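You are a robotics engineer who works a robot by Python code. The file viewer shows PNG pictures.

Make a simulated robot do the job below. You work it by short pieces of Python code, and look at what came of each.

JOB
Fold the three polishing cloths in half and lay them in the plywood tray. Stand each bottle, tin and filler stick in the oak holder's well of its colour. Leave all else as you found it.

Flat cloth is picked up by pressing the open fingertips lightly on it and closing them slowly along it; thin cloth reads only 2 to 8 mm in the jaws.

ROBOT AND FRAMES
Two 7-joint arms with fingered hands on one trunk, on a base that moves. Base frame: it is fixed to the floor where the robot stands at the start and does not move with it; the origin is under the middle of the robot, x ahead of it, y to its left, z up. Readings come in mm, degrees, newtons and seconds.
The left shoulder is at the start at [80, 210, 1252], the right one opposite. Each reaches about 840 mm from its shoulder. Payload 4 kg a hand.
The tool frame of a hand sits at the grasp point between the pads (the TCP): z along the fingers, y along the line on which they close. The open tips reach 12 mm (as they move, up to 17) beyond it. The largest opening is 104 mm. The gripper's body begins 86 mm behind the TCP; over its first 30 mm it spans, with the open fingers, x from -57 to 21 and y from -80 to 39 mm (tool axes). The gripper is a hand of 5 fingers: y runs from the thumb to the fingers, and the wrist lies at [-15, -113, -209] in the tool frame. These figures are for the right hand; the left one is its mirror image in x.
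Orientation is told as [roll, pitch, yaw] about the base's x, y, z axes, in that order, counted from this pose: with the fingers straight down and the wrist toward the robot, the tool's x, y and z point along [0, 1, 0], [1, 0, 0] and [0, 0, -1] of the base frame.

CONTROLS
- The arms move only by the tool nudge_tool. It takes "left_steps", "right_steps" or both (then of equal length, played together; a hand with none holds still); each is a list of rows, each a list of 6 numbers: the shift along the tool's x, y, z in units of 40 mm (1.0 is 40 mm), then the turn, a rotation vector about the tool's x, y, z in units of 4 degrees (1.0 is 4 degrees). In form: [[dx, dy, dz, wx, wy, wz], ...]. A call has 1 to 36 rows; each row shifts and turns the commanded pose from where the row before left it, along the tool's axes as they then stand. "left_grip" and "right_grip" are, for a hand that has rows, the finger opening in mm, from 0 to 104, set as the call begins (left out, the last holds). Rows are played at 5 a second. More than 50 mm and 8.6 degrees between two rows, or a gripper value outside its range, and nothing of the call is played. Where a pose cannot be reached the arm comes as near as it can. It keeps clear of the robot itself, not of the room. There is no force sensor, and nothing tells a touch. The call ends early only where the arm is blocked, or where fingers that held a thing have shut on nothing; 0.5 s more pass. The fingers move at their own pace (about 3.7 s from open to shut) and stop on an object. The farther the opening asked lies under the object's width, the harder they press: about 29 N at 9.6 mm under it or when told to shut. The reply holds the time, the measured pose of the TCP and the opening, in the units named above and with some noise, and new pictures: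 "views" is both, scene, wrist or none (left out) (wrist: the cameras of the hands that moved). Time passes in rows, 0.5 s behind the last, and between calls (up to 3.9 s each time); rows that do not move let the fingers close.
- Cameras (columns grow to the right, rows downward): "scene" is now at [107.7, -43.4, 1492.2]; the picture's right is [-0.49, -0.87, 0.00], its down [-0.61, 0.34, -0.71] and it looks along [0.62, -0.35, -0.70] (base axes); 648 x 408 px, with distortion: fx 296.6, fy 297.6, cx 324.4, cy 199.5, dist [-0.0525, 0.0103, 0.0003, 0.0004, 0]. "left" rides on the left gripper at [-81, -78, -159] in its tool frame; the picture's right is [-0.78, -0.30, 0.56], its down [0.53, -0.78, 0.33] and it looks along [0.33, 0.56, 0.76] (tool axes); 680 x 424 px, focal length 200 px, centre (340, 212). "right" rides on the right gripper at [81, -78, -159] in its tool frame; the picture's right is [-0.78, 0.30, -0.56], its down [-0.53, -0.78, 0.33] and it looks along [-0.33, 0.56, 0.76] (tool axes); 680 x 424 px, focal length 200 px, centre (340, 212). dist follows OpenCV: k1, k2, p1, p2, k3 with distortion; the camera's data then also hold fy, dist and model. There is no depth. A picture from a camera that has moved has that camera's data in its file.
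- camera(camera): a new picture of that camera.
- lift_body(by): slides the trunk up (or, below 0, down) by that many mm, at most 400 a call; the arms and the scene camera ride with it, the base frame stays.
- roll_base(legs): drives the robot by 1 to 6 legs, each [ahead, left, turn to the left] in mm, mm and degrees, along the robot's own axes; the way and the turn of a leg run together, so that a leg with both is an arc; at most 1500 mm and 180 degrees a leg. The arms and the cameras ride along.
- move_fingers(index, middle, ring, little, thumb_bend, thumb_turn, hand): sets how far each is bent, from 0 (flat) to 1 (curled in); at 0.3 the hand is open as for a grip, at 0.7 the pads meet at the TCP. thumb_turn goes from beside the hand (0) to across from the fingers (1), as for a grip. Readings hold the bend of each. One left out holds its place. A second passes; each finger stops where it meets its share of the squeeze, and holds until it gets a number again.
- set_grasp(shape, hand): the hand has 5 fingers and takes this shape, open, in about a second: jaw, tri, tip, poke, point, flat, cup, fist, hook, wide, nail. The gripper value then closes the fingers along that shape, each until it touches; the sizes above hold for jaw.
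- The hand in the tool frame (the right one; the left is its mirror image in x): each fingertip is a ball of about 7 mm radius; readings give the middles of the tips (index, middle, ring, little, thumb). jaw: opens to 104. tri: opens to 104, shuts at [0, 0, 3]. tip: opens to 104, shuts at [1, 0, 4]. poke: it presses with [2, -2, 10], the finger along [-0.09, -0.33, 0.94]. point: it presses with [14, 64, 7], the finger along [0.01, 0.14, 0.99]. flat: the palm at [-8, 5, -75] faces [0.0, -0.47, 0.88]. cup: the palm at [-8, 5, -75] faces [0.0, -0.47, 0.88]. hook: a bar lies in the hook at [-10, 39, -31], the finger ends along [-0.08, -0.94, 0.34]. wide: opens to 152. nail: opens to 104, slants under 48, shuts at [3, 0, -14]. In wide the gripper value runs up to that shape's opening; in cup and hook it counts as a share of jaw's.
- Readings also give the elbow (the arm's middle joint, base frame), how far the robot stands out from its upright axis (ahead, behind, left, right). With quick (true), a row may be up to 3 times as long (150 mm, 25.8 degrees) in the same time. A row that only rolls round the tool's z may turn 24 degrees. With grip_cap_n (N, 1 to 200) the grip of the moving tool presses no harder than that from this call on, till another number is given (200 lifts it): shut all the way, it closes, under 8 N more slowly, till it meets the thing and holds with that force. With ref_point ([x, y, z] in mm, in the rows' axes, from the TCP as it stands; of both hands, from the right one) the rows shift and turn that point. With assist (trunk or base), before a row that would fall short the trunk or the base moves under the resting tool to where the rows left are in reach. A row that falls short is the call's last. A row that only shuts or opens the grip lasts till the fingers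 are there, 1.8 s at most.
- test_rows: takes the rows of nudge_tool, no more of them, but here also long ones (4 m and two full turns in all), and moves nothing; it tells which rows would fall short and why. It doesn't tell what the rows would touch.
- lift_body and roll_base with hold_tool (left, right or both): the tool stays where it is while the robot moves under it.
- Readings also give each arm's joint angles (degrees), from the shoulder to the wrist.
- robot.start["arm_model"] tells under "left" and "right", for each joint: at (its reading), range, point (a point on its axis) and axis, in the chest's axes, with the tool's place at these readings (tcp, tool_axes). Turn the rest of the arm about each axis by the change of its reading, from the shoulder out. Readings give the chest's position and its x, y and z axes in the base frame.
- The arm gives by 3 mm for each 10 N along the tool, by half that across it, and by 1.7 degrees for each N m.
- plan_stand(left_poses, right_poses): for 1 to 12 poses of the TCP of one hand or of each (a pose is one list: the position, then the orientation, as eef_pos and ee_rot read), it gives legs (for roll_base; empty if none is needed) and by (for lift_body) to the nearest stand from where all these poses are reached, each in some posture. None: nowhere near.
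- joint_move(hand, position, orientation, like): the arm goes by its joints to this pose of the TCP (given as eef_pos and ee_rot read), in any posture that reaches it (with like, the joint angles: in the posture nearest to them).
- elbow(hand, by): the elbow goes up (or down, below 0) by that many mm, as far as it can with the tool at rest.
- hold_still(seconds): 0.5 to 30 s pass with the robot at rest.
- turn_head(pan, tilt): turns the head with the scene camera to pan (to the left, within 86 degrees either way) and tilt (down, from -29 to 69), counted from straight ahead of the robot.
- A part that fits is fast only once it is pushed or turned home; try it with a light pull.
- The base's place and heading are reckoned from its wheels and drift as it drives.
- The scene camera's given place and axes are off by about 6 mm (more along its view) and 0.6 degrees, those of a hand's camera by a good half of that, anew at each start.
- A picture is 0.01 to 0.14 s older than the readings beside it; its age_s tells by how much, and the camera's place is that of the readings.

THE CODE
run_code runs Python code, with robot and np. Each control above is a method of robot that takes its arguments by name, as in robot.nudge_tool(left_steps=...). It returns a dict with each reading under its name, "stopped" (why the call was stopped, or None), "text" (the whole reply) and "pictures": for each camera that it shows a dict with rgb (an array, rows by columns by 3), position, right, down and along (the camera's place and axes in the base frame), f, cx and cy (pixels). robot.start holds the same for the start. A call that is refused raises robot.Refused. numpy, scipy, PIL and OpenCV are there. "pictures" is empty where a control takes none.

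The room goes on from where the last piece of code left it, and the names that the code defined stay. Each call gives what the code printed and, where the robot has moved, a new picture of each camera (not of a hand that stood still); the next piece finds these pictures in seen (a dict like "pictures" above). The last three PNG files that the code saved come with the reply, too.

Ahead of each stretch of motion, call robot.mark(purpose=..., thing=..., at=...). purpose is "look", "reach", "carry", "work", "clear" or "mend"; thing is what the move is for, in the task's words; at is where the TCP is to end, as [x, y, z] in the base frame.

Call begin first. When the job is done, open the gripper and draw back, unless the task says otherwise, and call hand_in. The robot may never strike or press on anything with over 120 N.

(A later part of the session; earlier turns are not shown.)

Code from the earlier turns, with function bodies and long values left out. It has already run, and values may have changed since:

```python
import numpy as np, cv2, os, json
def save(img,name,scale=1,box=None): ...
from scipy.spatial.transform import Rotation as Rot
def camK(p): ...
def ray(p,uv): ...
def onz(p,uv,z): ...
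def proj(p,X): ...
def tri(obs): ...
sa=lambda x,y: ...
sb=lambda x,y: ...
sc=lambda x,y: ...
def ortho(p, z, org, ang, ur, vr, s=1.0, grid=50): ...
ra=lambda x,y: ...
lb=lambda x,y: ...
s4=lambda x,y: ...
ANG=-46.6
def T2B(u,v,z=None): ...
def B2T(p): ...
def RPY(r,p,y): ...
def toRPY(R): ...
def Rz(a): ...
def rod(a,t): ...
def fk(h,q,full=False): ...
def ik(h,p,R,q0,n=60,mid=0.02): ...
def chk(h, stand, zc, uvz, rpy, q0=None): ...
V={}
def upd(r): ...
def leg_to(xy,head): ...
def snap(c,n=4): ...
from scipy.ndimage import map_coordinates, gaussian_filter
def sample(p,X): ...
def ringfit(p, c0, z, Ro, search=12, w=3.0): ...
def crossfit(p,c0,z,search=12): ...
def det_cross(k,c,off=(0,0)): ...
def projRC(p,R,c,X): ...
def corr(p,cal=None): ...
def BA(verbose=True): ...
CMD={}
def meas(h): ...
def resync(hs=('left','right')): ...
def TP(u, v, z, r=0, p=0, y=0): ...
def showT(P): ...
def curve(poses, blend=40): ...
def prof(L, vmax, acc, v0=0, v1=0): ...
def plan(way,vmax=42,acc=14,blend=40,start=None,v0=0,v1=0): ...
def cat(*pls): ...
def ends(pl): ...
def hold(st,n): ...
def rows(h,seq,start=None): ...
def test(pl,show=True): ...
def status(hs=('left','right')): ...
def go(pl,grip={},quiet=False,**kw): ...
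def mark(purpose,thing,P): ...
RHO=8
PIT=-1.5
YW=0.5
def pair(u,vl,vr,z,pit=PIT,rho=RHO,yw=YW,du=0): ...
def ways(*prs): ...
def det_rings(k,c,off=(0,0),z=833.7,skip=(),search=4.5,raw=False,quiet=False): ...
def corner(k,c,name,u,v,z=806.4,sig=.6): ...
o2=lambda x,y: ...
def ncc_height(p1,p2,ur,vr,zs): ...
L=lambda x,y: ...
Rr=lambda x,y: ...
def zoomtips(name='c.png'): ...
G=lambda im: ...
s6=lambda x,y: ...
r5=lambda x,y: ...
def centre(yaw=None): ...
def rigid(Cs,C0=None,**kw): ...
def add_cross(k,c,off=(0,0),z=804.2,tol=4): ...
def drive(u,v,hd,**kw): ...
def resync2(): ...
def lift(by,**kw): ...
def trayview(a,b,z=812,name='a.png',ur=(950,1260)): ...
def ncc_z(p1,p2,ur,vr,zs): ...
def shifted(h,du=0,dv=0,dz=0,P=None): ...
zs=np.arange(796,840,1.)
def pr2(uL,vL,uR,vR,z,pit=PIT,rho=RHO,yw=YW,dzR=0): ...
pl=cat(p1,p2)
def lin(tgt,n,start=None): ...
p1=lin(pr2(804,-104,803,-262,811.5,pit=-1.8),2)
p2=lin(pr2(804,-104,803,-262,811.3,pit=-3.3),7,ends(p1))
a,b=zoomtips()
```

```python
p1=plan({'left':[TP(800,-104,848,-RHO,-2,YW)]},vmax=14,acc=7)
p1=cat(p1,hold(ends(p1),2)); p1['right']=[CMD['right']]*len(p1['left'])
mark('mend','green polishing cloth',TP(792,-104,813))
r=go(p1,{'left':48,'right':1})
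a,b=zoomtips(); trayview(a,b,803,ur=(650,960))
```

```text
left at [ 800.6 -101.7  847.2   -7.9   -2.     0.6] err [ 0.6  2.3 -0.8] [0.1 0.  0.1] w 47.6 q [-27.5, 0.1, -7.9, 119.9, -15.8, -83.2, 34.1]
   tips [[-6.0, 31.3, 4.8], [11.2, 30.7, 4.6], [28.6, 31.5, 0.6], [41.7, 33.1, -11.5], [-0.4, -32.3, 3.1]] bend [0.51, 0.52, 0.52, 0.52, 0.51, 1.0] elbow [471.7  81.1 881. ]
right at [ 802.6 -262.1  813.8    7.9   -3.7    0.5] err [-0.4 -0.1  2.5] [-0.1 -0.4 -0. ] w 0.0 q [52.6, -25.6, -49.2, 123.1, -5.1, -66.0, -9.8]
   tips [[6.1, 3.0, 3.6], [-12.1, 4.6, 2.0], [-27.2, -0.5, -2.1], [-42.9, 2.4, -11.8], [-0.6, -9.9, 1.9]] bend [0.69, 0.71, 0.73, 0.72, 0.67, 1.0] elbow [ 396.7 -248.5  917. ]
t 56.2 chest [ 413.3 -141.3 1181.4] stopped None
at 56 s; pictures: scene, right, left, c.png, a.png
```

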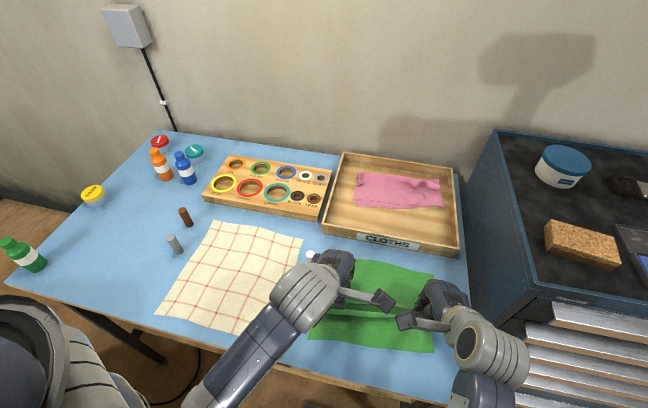

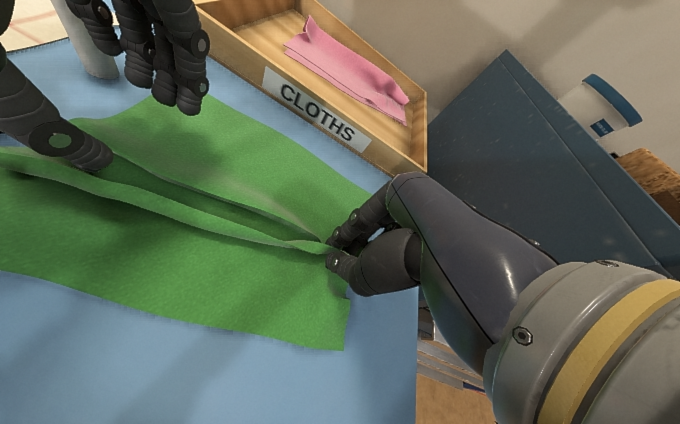

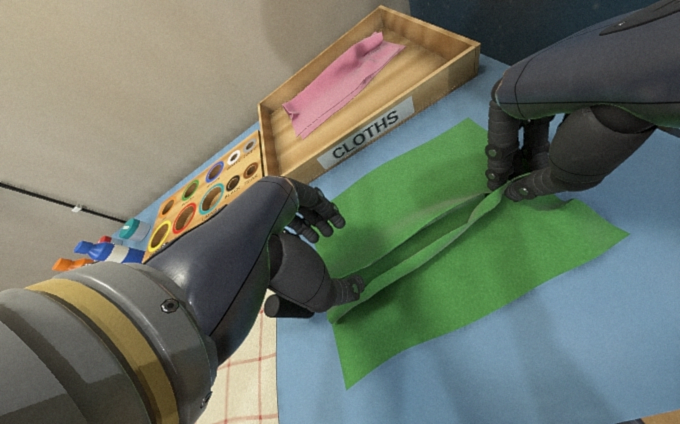

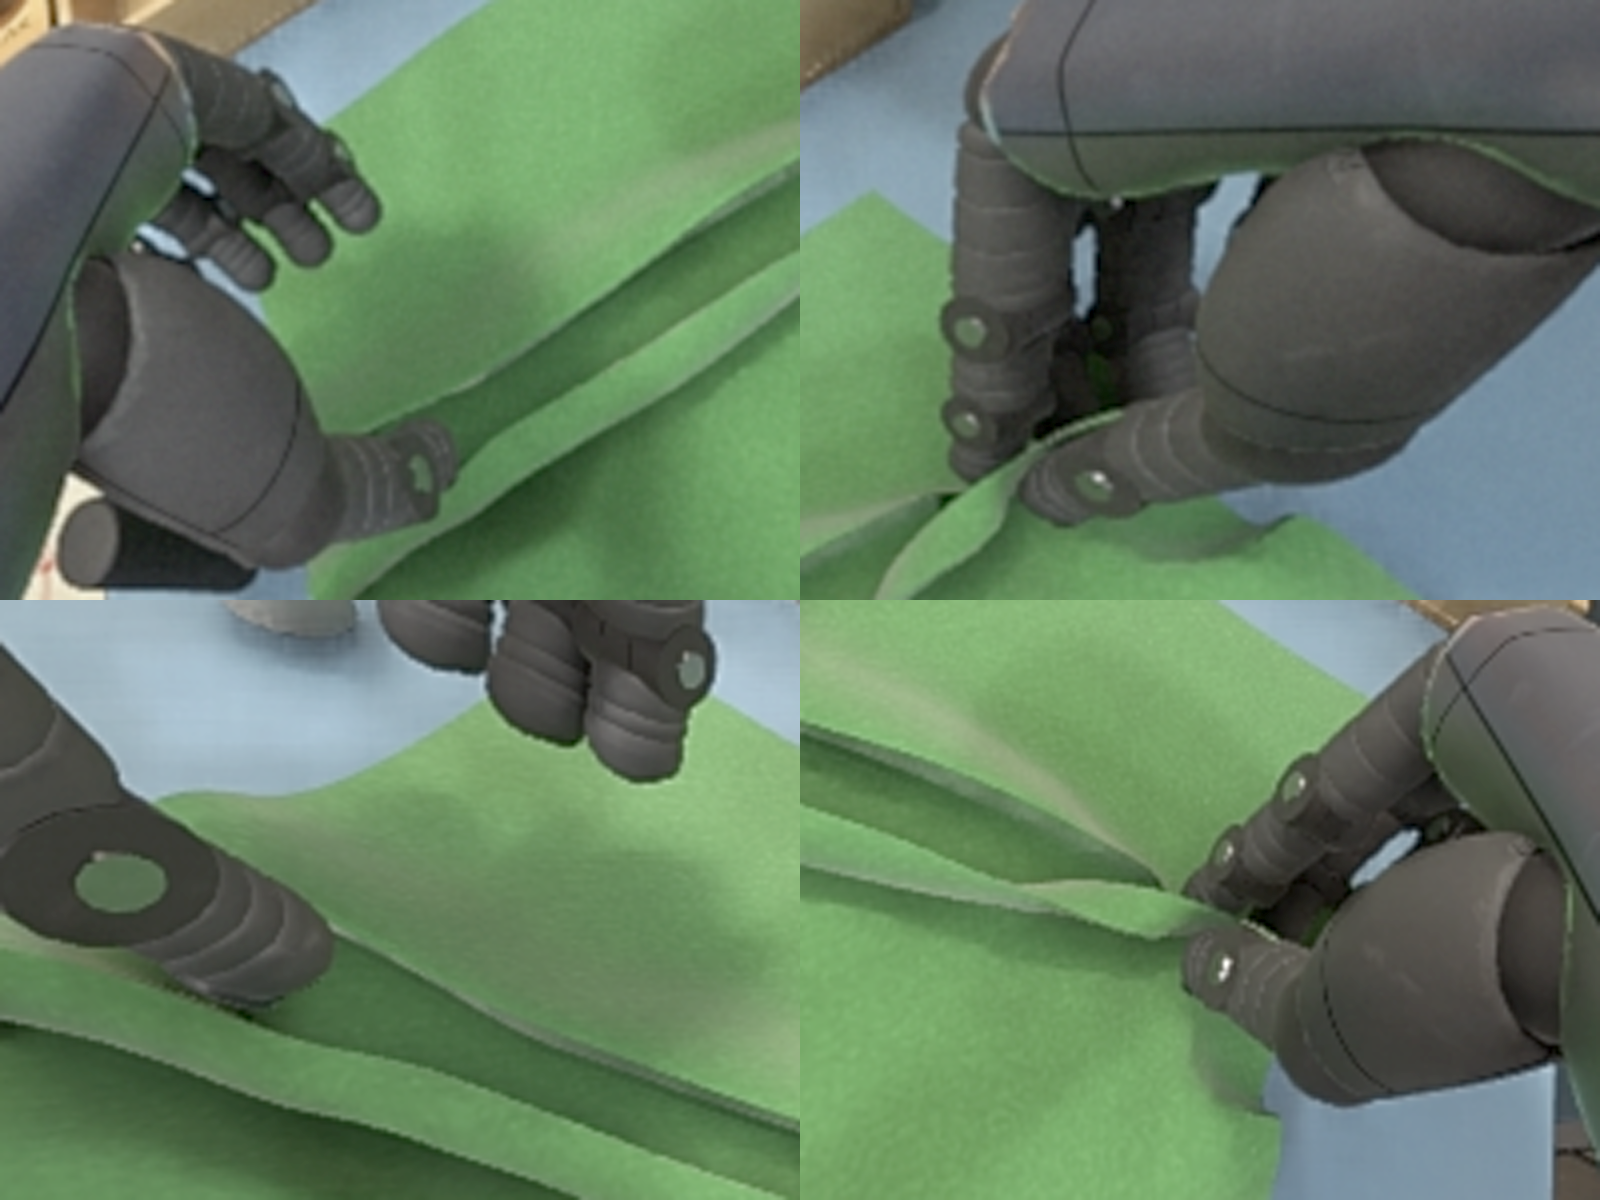

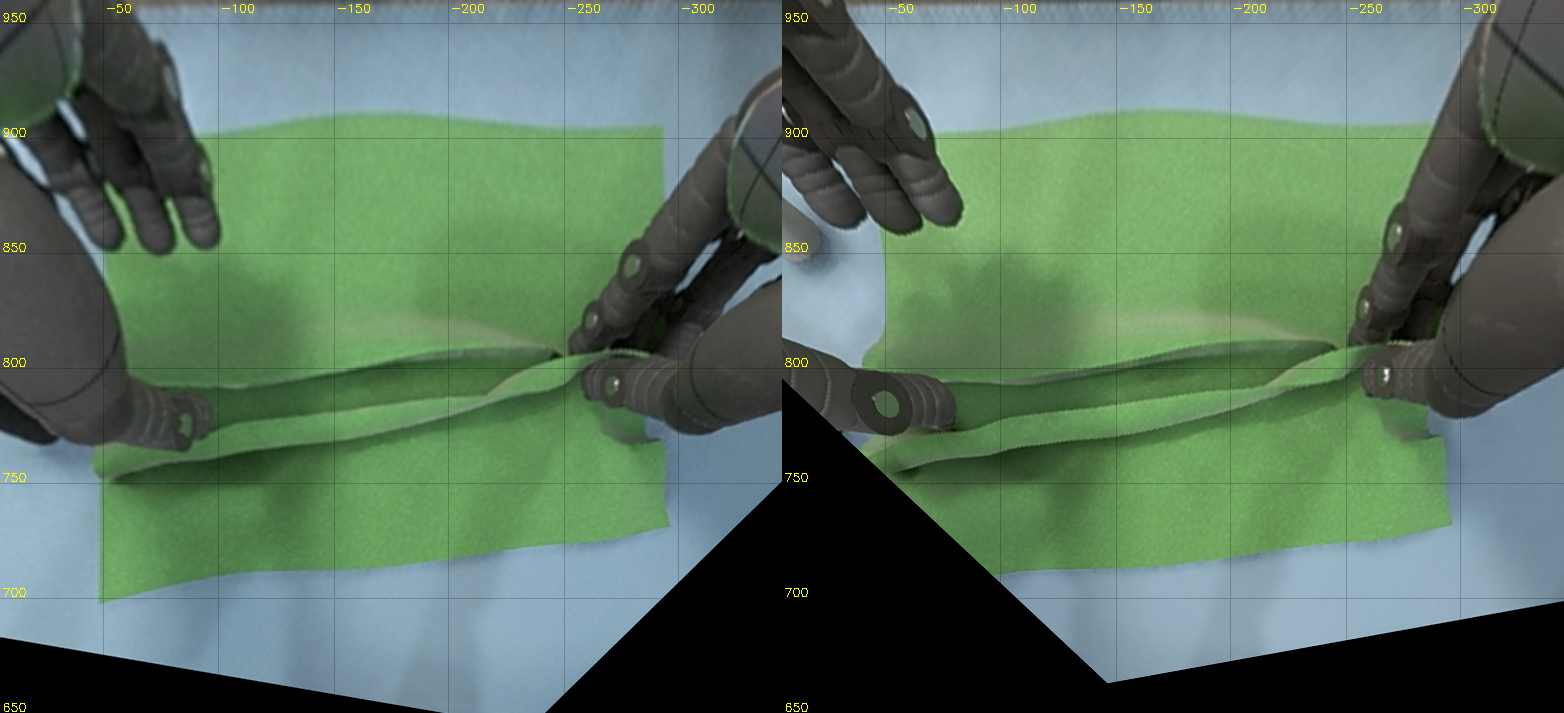

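```python
def heightmap(p1,p2,ur,vr,zs,s=2.0,win=(2.0,7)):
    sc=[]
    for z in zs:
        a=ortho(p1,z,(0,0),ANG,ur,vr,s,0).astype(np.float32)[...,:].mean(2); b=ortho(p2,z,(0,0),ANG,ur,vr,s,0).astype(np.float32).mean(2)
        a=np.log(a+5);b=np.log(b+5)
        hp=lambda x:gaussian_filter(x,.6*s)-gaussian_filter(x,(.6*s,3*s))
        a=hp(a);b=hp(b); w=(win[0]*s,win[1]*s)
        sc.append(gaussian_filter(a*b,w)/np.sqrt(gaussian_filter(a*a,w)*gaussian_filter(b*b,w)+1e-12))
    return np.array(sc)
def profiles(p1,p2,ur,vs,zs,name='b.png',s=2.0):
    vr=(min(vs)-25,max(vs)+25); sc=heightmap(p1,p2,ur,vr,zs,s); ims=[]
    for v in vs:
        m=sc[:,:,int((vr[1]-v)*s)][::-1,::-1]  # rows z (top high), cols u increasing
        m=np.clip((m-.3)/.6,0,1)**2; im=cv2.resize((m*255).astype(np.uint8),(int((ur[1]-ur[0])*5),int((zs[-1]-zs[0]+1)*5)),interpolation=cv2.INTER_LINEAR)
        im=np.stack([im]*3,-1).copy()
        for u in range(int(np.ceil(ur[0]/10))*10,ur[1],10):
            x=int((u-ur[0])*5); cv2.line(im,(x,0),(x,im.shape[0]),(0,90,160),1); cv2.putText(im,str(u),(x+2,12),0,.4,(255,255,0),1)
        for z in range(800,int(zs[-1]),10):
            y=int((zs[-1]+.5-z)*5); cv2.line(im,(0,y),(im.shape[1],y),(0,90,160),1); cv2.putText(im,str(z),(2,y-2),0,.4,(255,255,0),1)
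        cv2.putText(im,'v=%d'%v,(60,35),0,.7,(255,100,100),2); ims.append(im)
    save(np.vstack(ims),name)
a,b=snap('left',8),snap('right',8)
profiles(corr(a),corr(b),(710,900),[-125,-170,-215,-238],np.arange(796,842,1.))
save(G(b['rgb']),'a.png',4,(0,90,400,370)); save(G(a['rgb']),'c.png',4,(300,100,650,400))
```

```text
at 56 s; pictures: b.png, a.png, c.png
```

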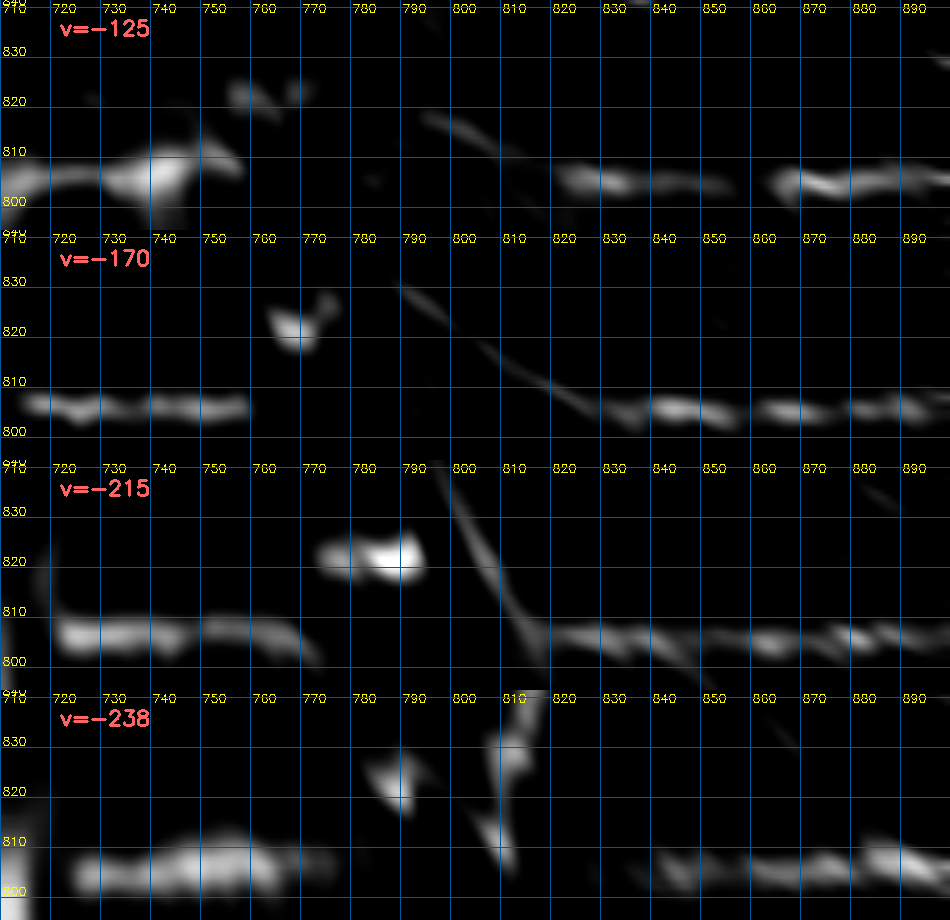

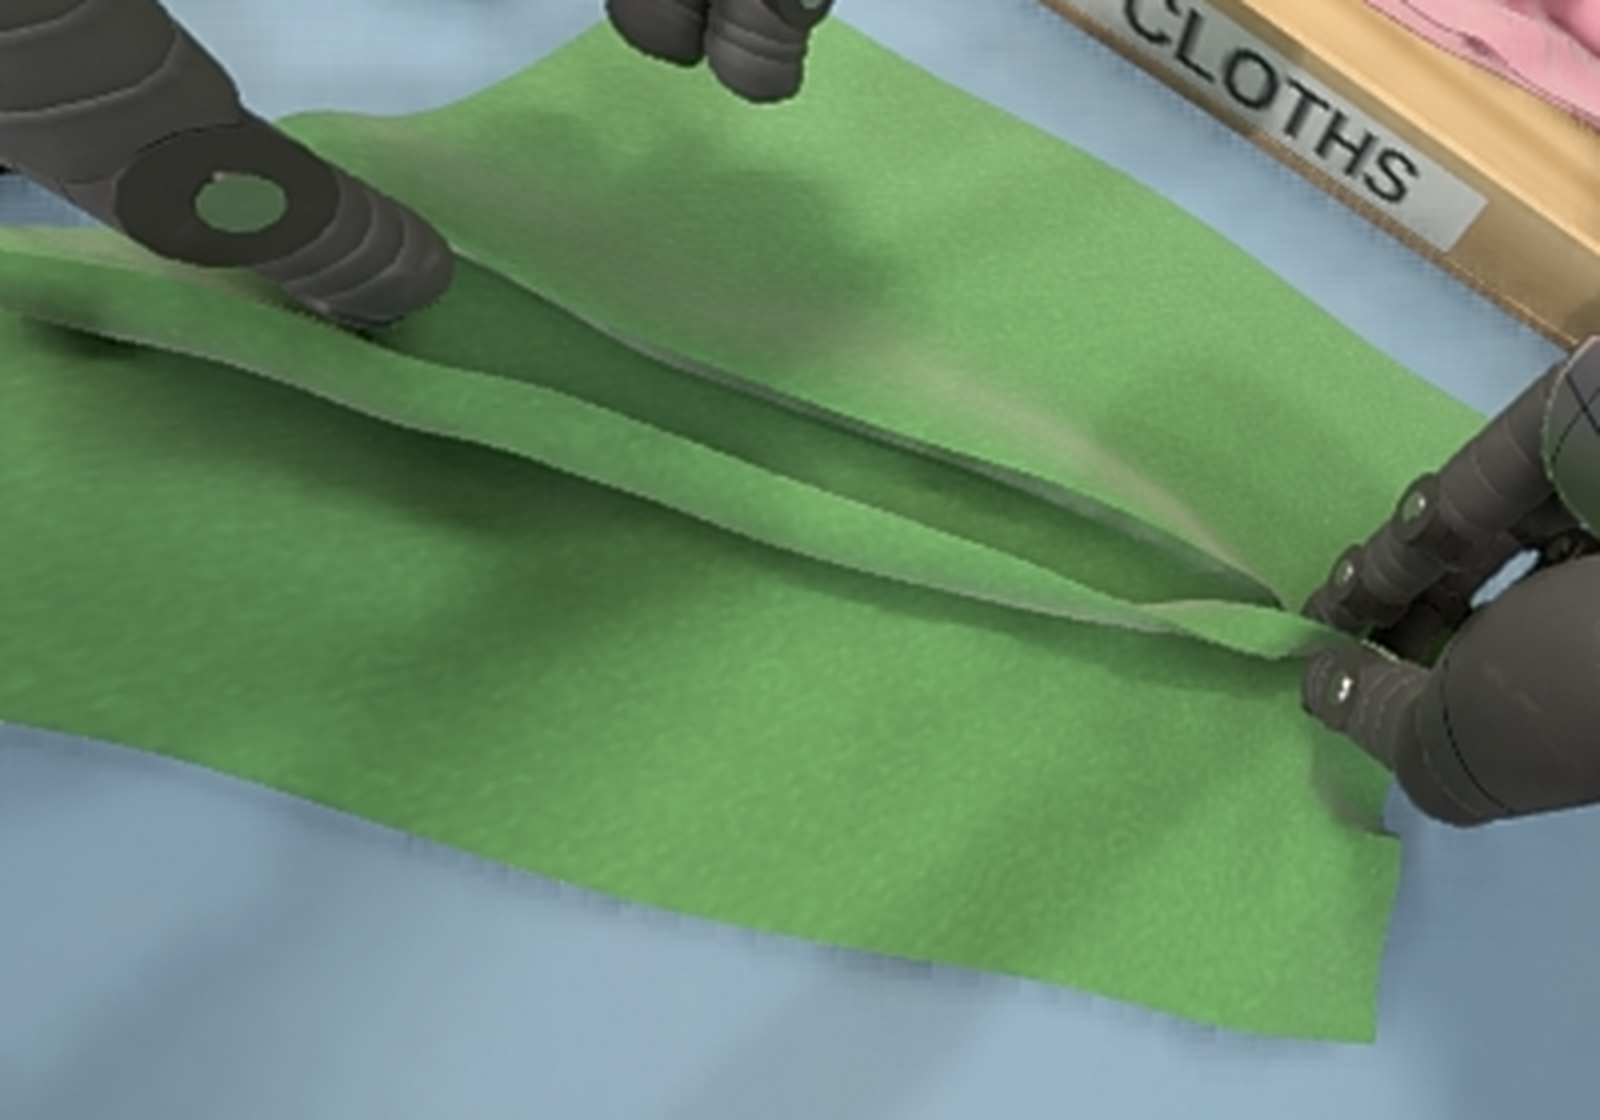

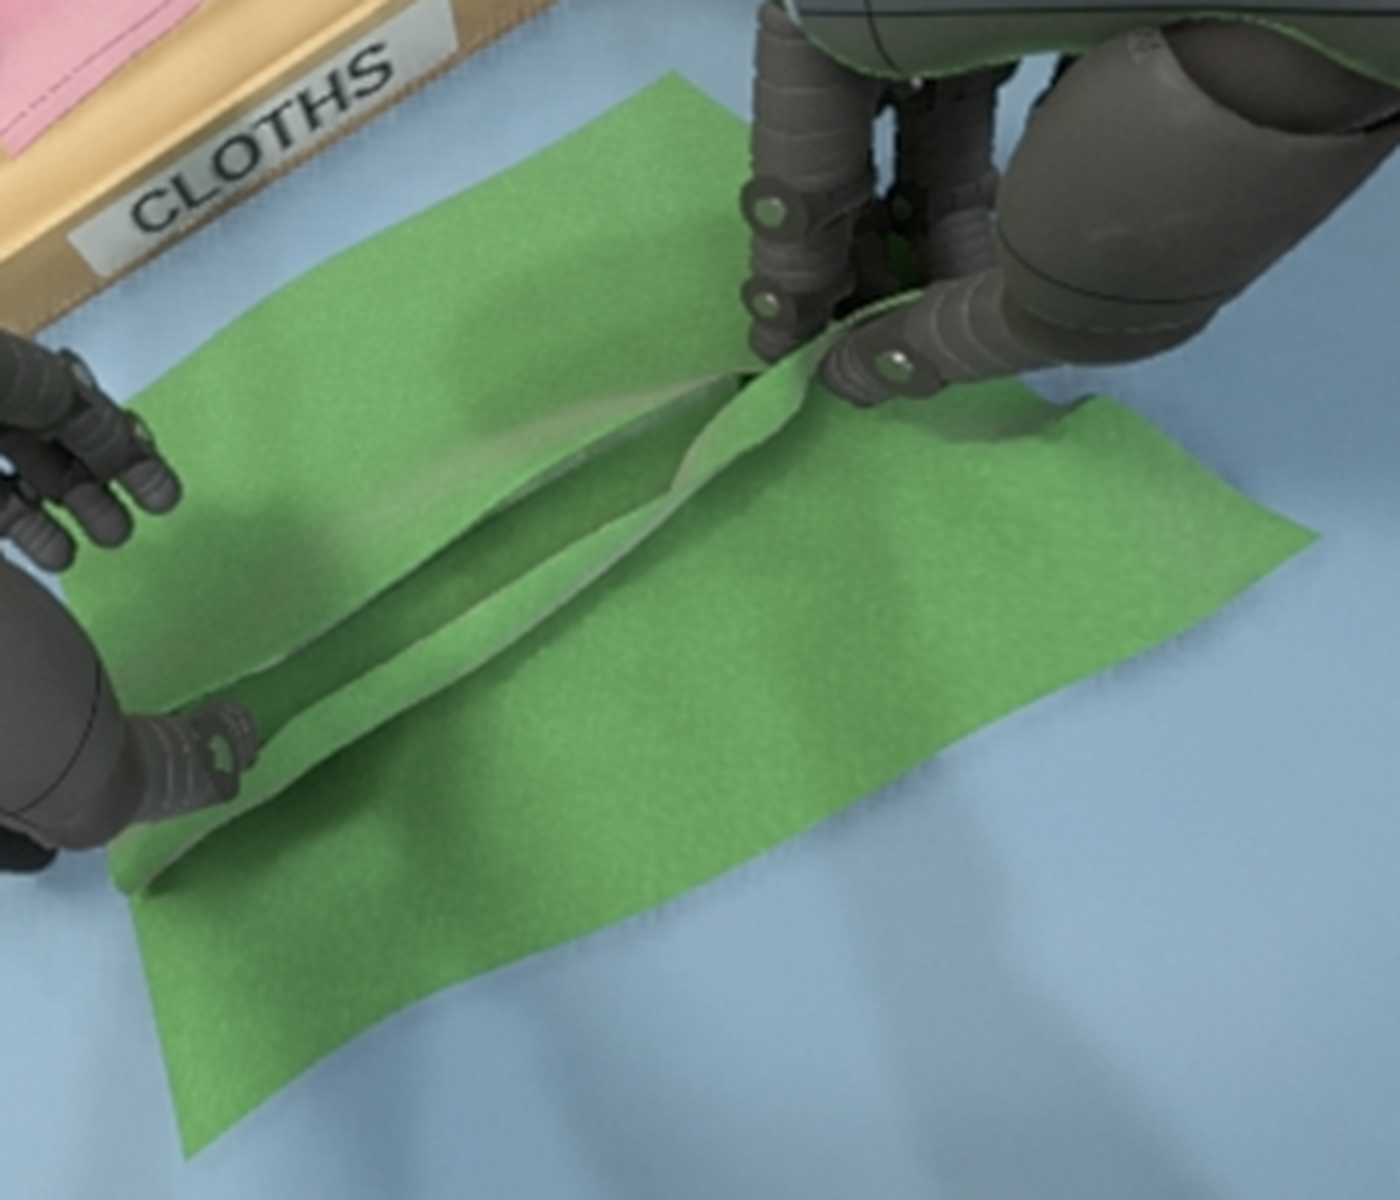

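```python
p0={'right':[CMD['right']]*2}
p1=plan({'right':[TP(808,-262,846,RHO,-2,YW)]},vmax=14,acc=7)
pl=cat(p0,p1,hold(ends(p1),1))
mark('mend','green polishing cloth',TP(815,-262,813))
r=go(pl,{'right':40})
a,b=snap('left',8),snap('right',8)
profiles(corr(a),corr(b),(710,900),[-125,-170,-215,-245],np.arange(796,842,1.))
trayview(a,b,803,ur=(650,960)); save(G(a['rgb']),'c.png',4,(300,100,650,400))
```

```text
right at [ 807.2 -262.5  845.     8.1   -1.9    0.6] err [-0.8 -0.5 -1. ] [0.1 0.1 0.1] w 38.1 q [56.3, -17.1, -58.4, 126.1, -5.9, -77.5, -1.9]
   tips [[5.8, 26.7, 4.4], [-11.0, 27.4, 4.0], [-27.1, 27.5, -0.7], [-43.0, 29.0, -11.6], [-1.0, -26.9, 2.9]] bend [0.54, 0.55, 0.55, 0.55, 0.56, 1.0] elbow [ 425.9 -278.8  898. ]
t 59.1 chest [ 414.  -141.5 1181.3] stopped None
at 59 s; pictures: scene, right, b.png, a.png, c.png
```

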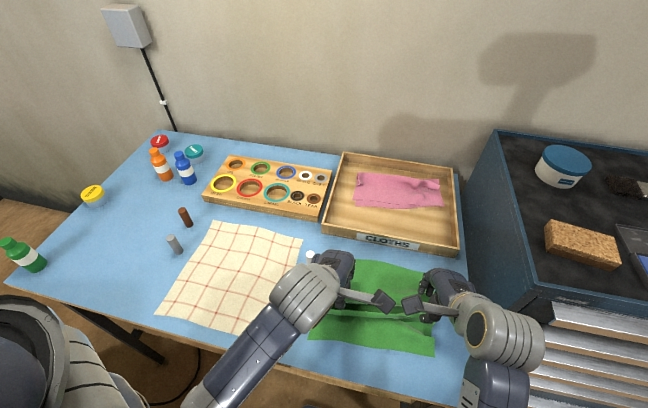

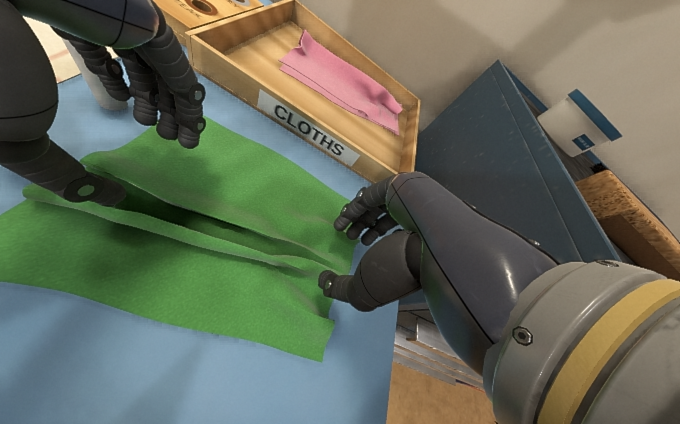

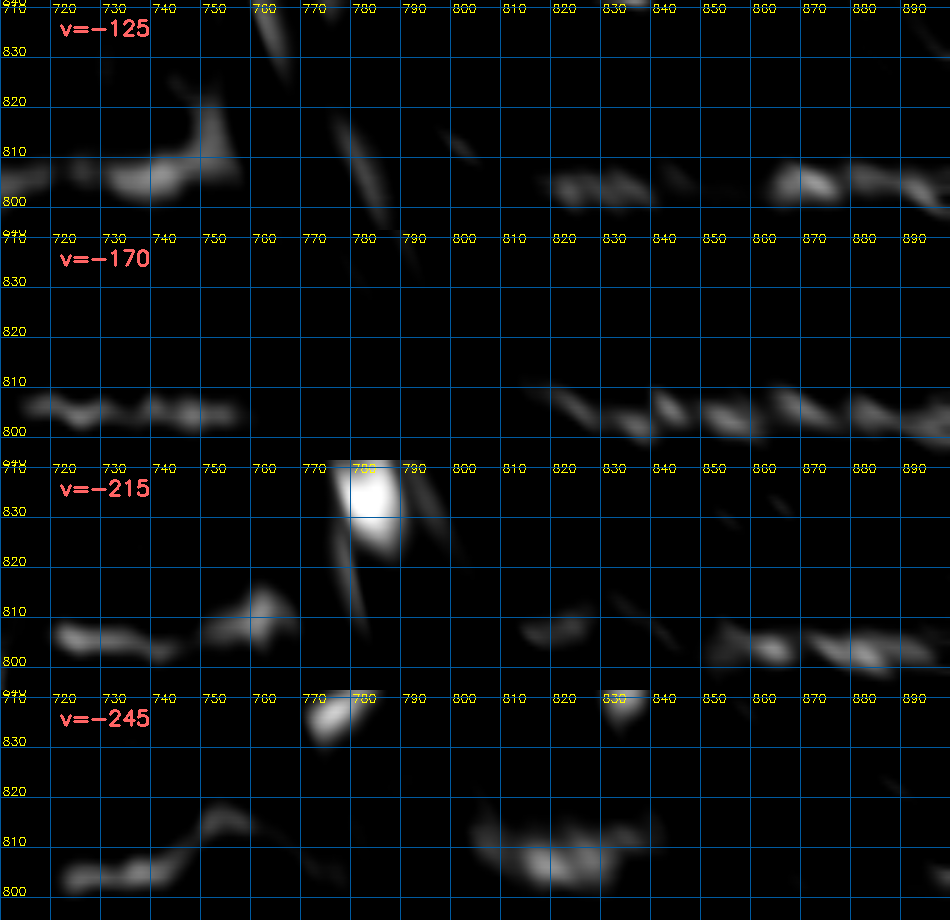

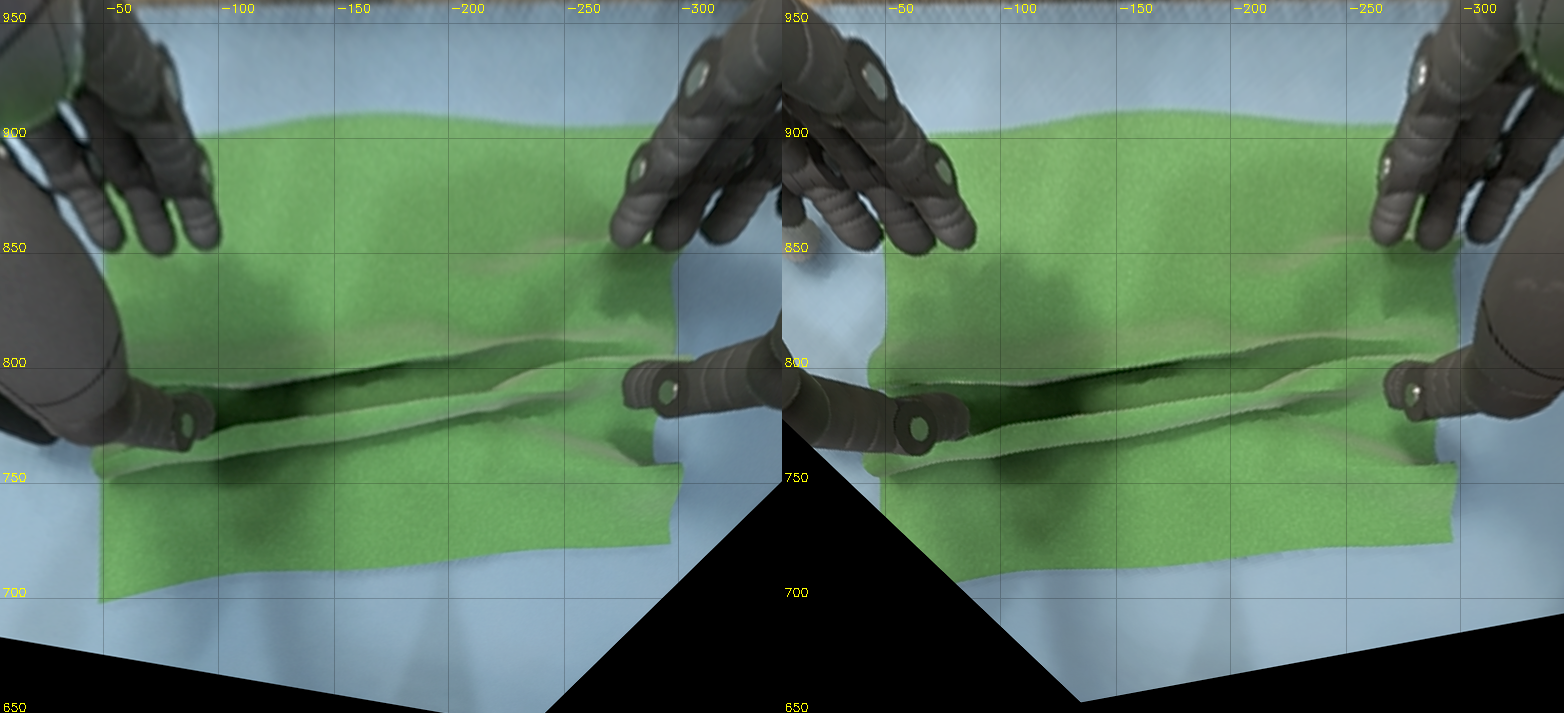

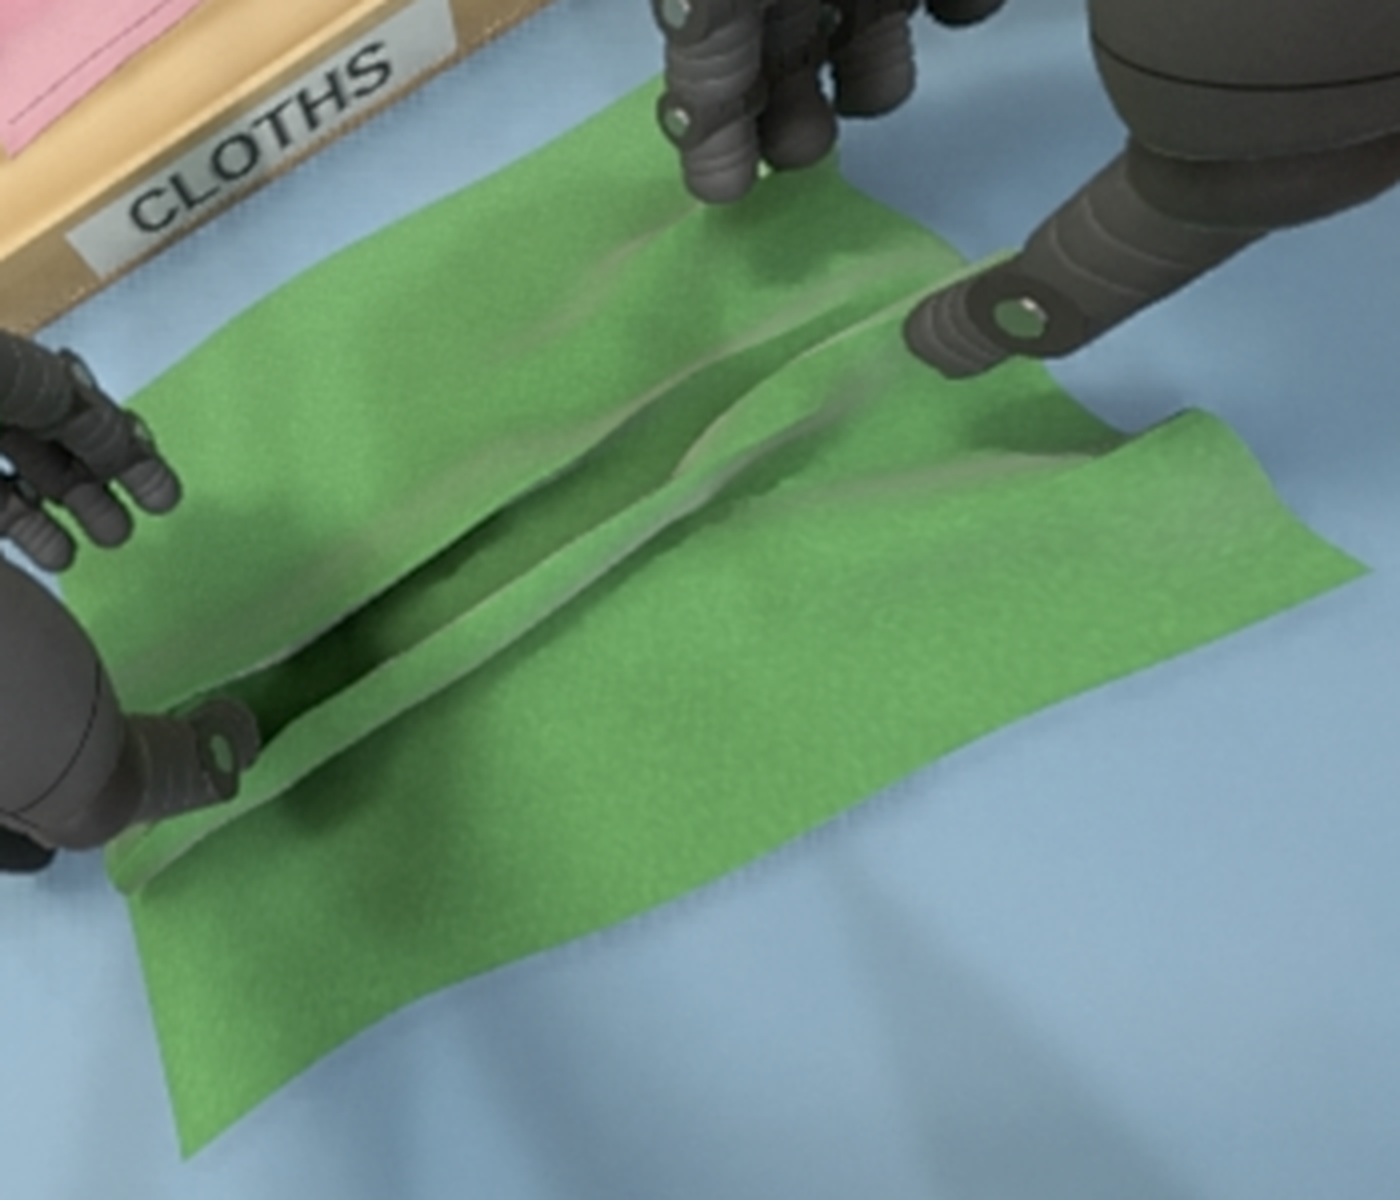

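```python
up={'left':TP(796,-100,842,-4.5,-2.6,YW),'right':TP(804,-275,842,5,-2.2,YW)}
dn={'left':TP(796,-100,811.3,-4.5,-2.6,YW),'right':TP(804,-275,811.3,5,-2.2,YW)}
pl=plan(ways(up,dn),vmax=7,acc=3,blend=6)
mark('mend','green polishing cloth',TP(800,-187,812))
r=go(pl,{'left':26})
a,b=zoomtips(); trayview(a,b,803,ur=(650,960))
```

```text
left at [796.1 -98.2 813.8  -4.8  -2.7   0.6] err [0.1 1.8 2.5] [-0.3 -0.1  0.1] w 25.2 q [-28.3, -3.9, -9.0, 116.1, -20.2, -77.2, 36.3]
   tips [[-5.6, 20.8, 4.4], [11.6, 20.4, 4.2], [28.0, 21.0, 0.9], [42.0, 22.7, -12.3], [-0.1, -19.5, 2.8]] bend [0.6, 0.6, 0.6, 0.59, 0.6, 1.0] elbow [453.6  91.1 884. ]
right at [ 802.7 -275.   813.3    5.    -1.9    0.7] err [-1.3 -0.   2. ] [-0.   0.3  0.2] w 39.4 q [52.8, -22.4, -50.5, 122.8, -7.3, -69.5, -8.3]
   tips [[5.8, 26.7, 4.4], [-11.0, 27.4, 4.0], [-27.1, 27.5, -0.7], [-43.0, 29.0, -11.6], [-1.0, -26.9, 2.9]] bend [0.54, 0.55, 0.55, 0.55, 0.55, 1.0] elbow [ 406.2 -260.3  909. ]
t 61.4 chest [ 412.4 -141.4 1181.6] stopped None
at 61 s; pictures: scene, right, left, c.png, a.png
```

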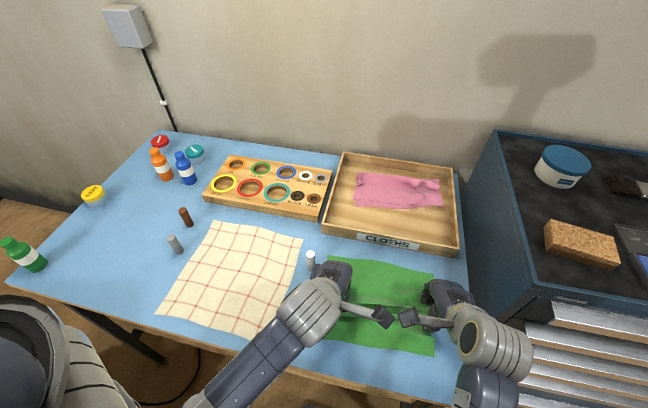

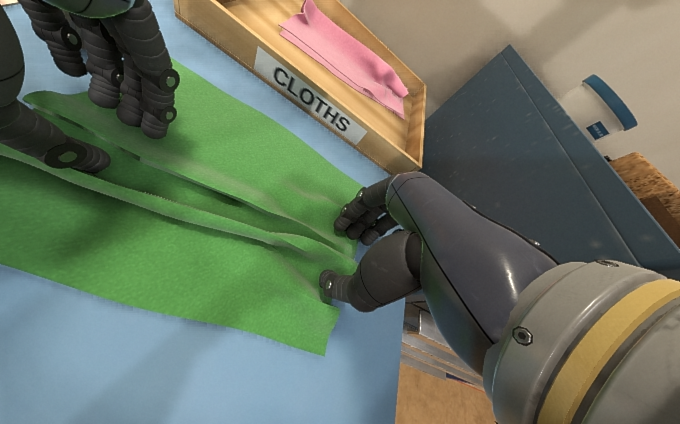

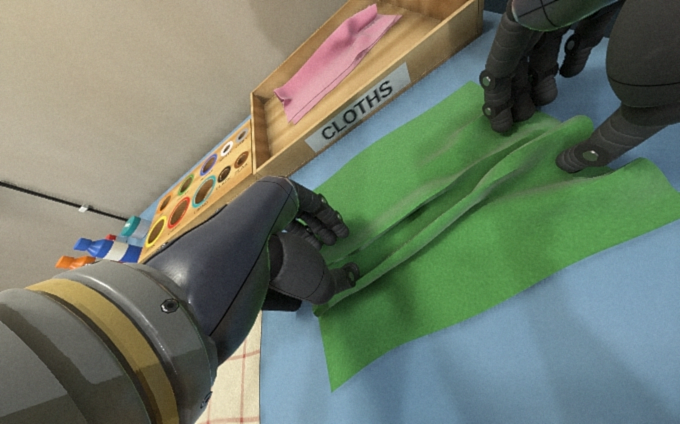

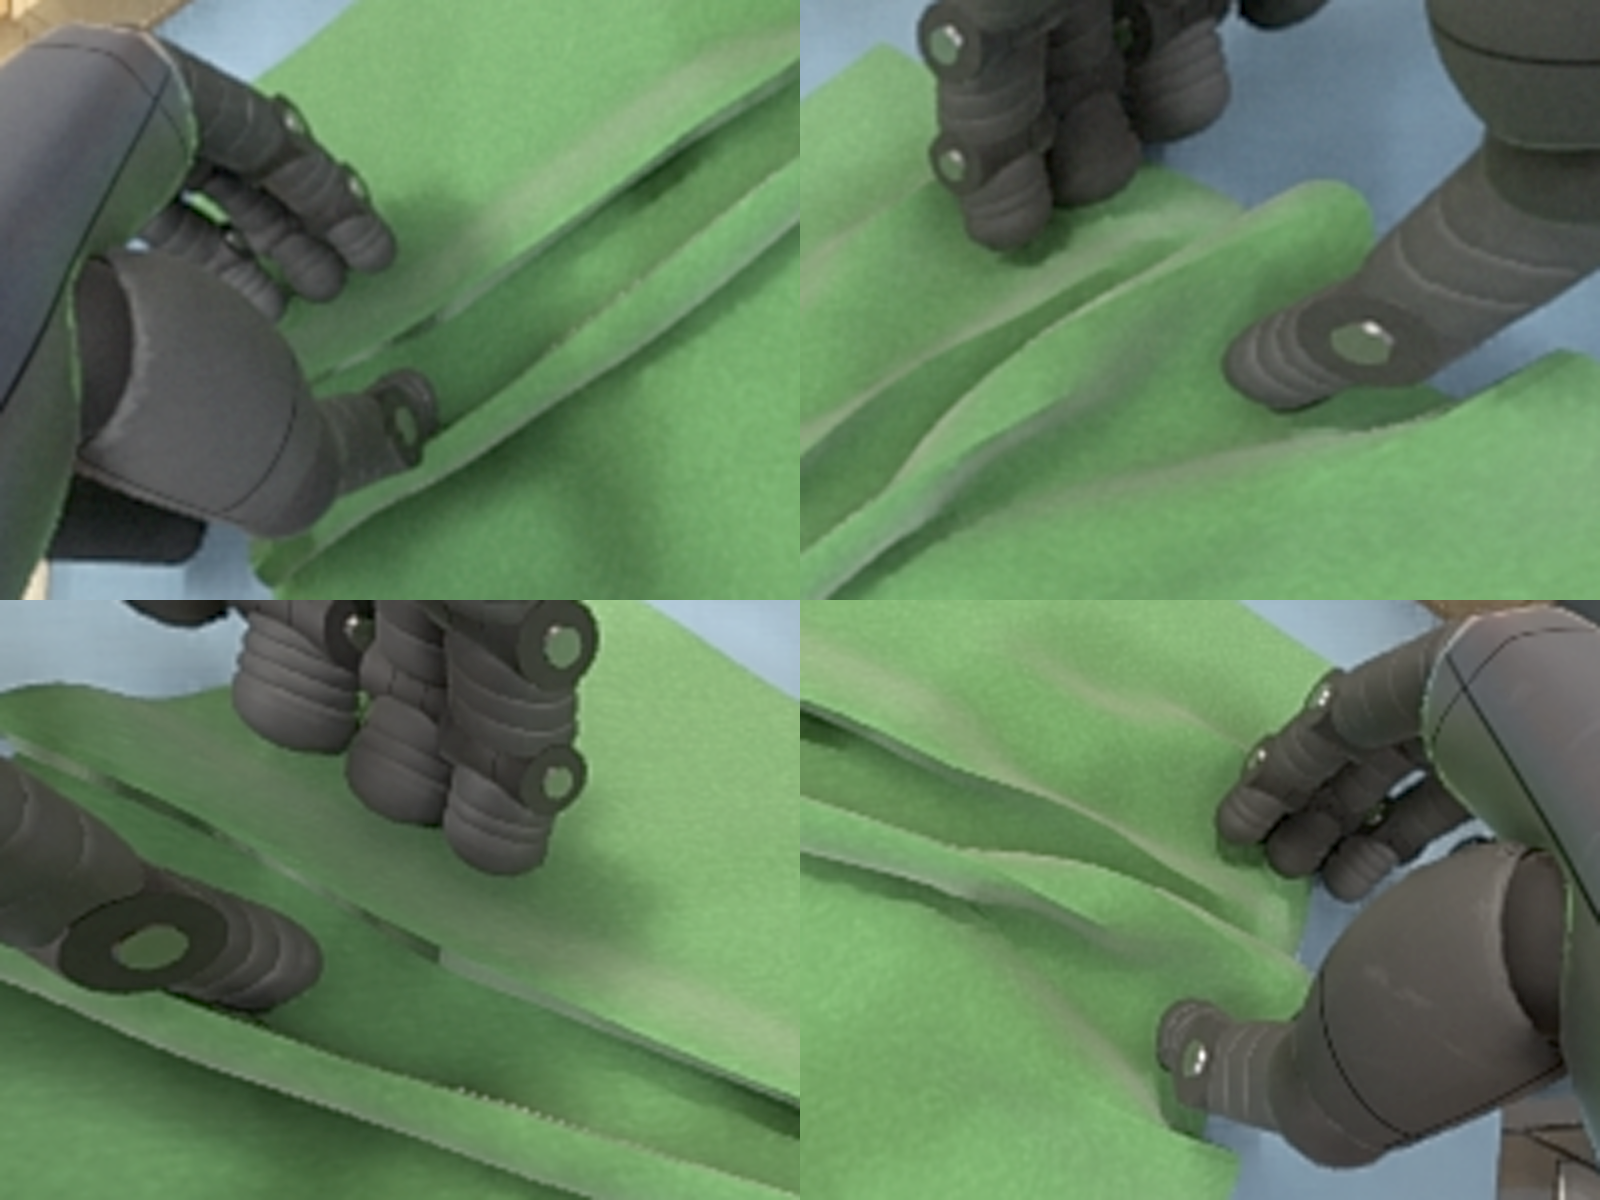

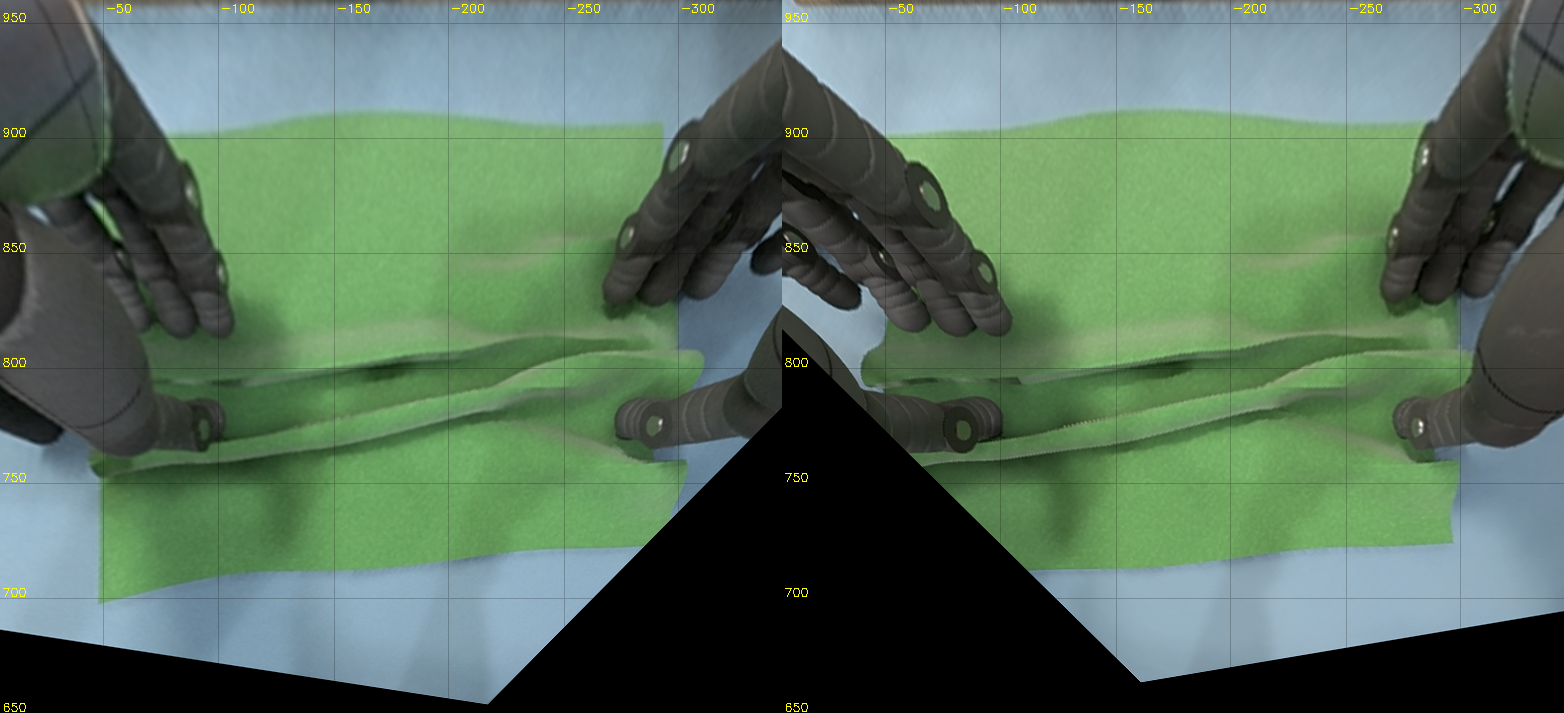

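```python
pl=lin({'left':TP(805,-100,812.3,-4.5,-3.5,YW),'right':TP(800,-275,812.2,5,-3,YW)},3)
pl=cat(pl,hold(ends(pl),5))
mark('work','green polishing cloth',TP(802,-187,813))
r=go(pl,{'left':1,'right':1})
a,b=zoomtips(); trayview(a,b,803,ur=(650,960))
```

```text
left at [805.4 -97.8 812.8  -4.8  -3.4   0.3] err [0.4 2.2 0.5] [-0.3  0.1 -0.2] w 0.0 q [-27.9, -3.2, -8.5, 115.1, -19.9, -76.0, 35.5]
   tips [[-5.9, 1.4, 2.3], [11.0, -2.7, 1.4], [28.1, -0.4, 1.3], [43.0, 1.1, -12.2], [-0.7, -13.0, 2.9]] bend [0.71, 0.72, 0.72, 0.72, 0.66, 1.0] elbow [457.3  89.2 883. ]
right at [ 800.5 -275.4  813.9    4.7   -3.1    0.7] err [ 0.5 -0.4  1.7] [-0.3 -0.1  0.2] w 1.4 q [53.0, -25.3, -49.5, 123.8, -7.7, -67.2, -10.8]
   tips [[5.6, 0.5, 3.9], [-10.9, 0.3, 3.1], [-26.7, -0.2, 1.7], [-42.8, 1.2, -12.1], [-0.9, -14.3, 2.5]] bend [0.7, 0.71, 0.72, 0.72, 0.64, 1.0] elbow [ 398.9 -249.2  915. ]
t 63.5 chest [ 413.4 -141.2 1181. ] stopped None
at 64 s; pictures: scene, right, left, c.png, a.png
```

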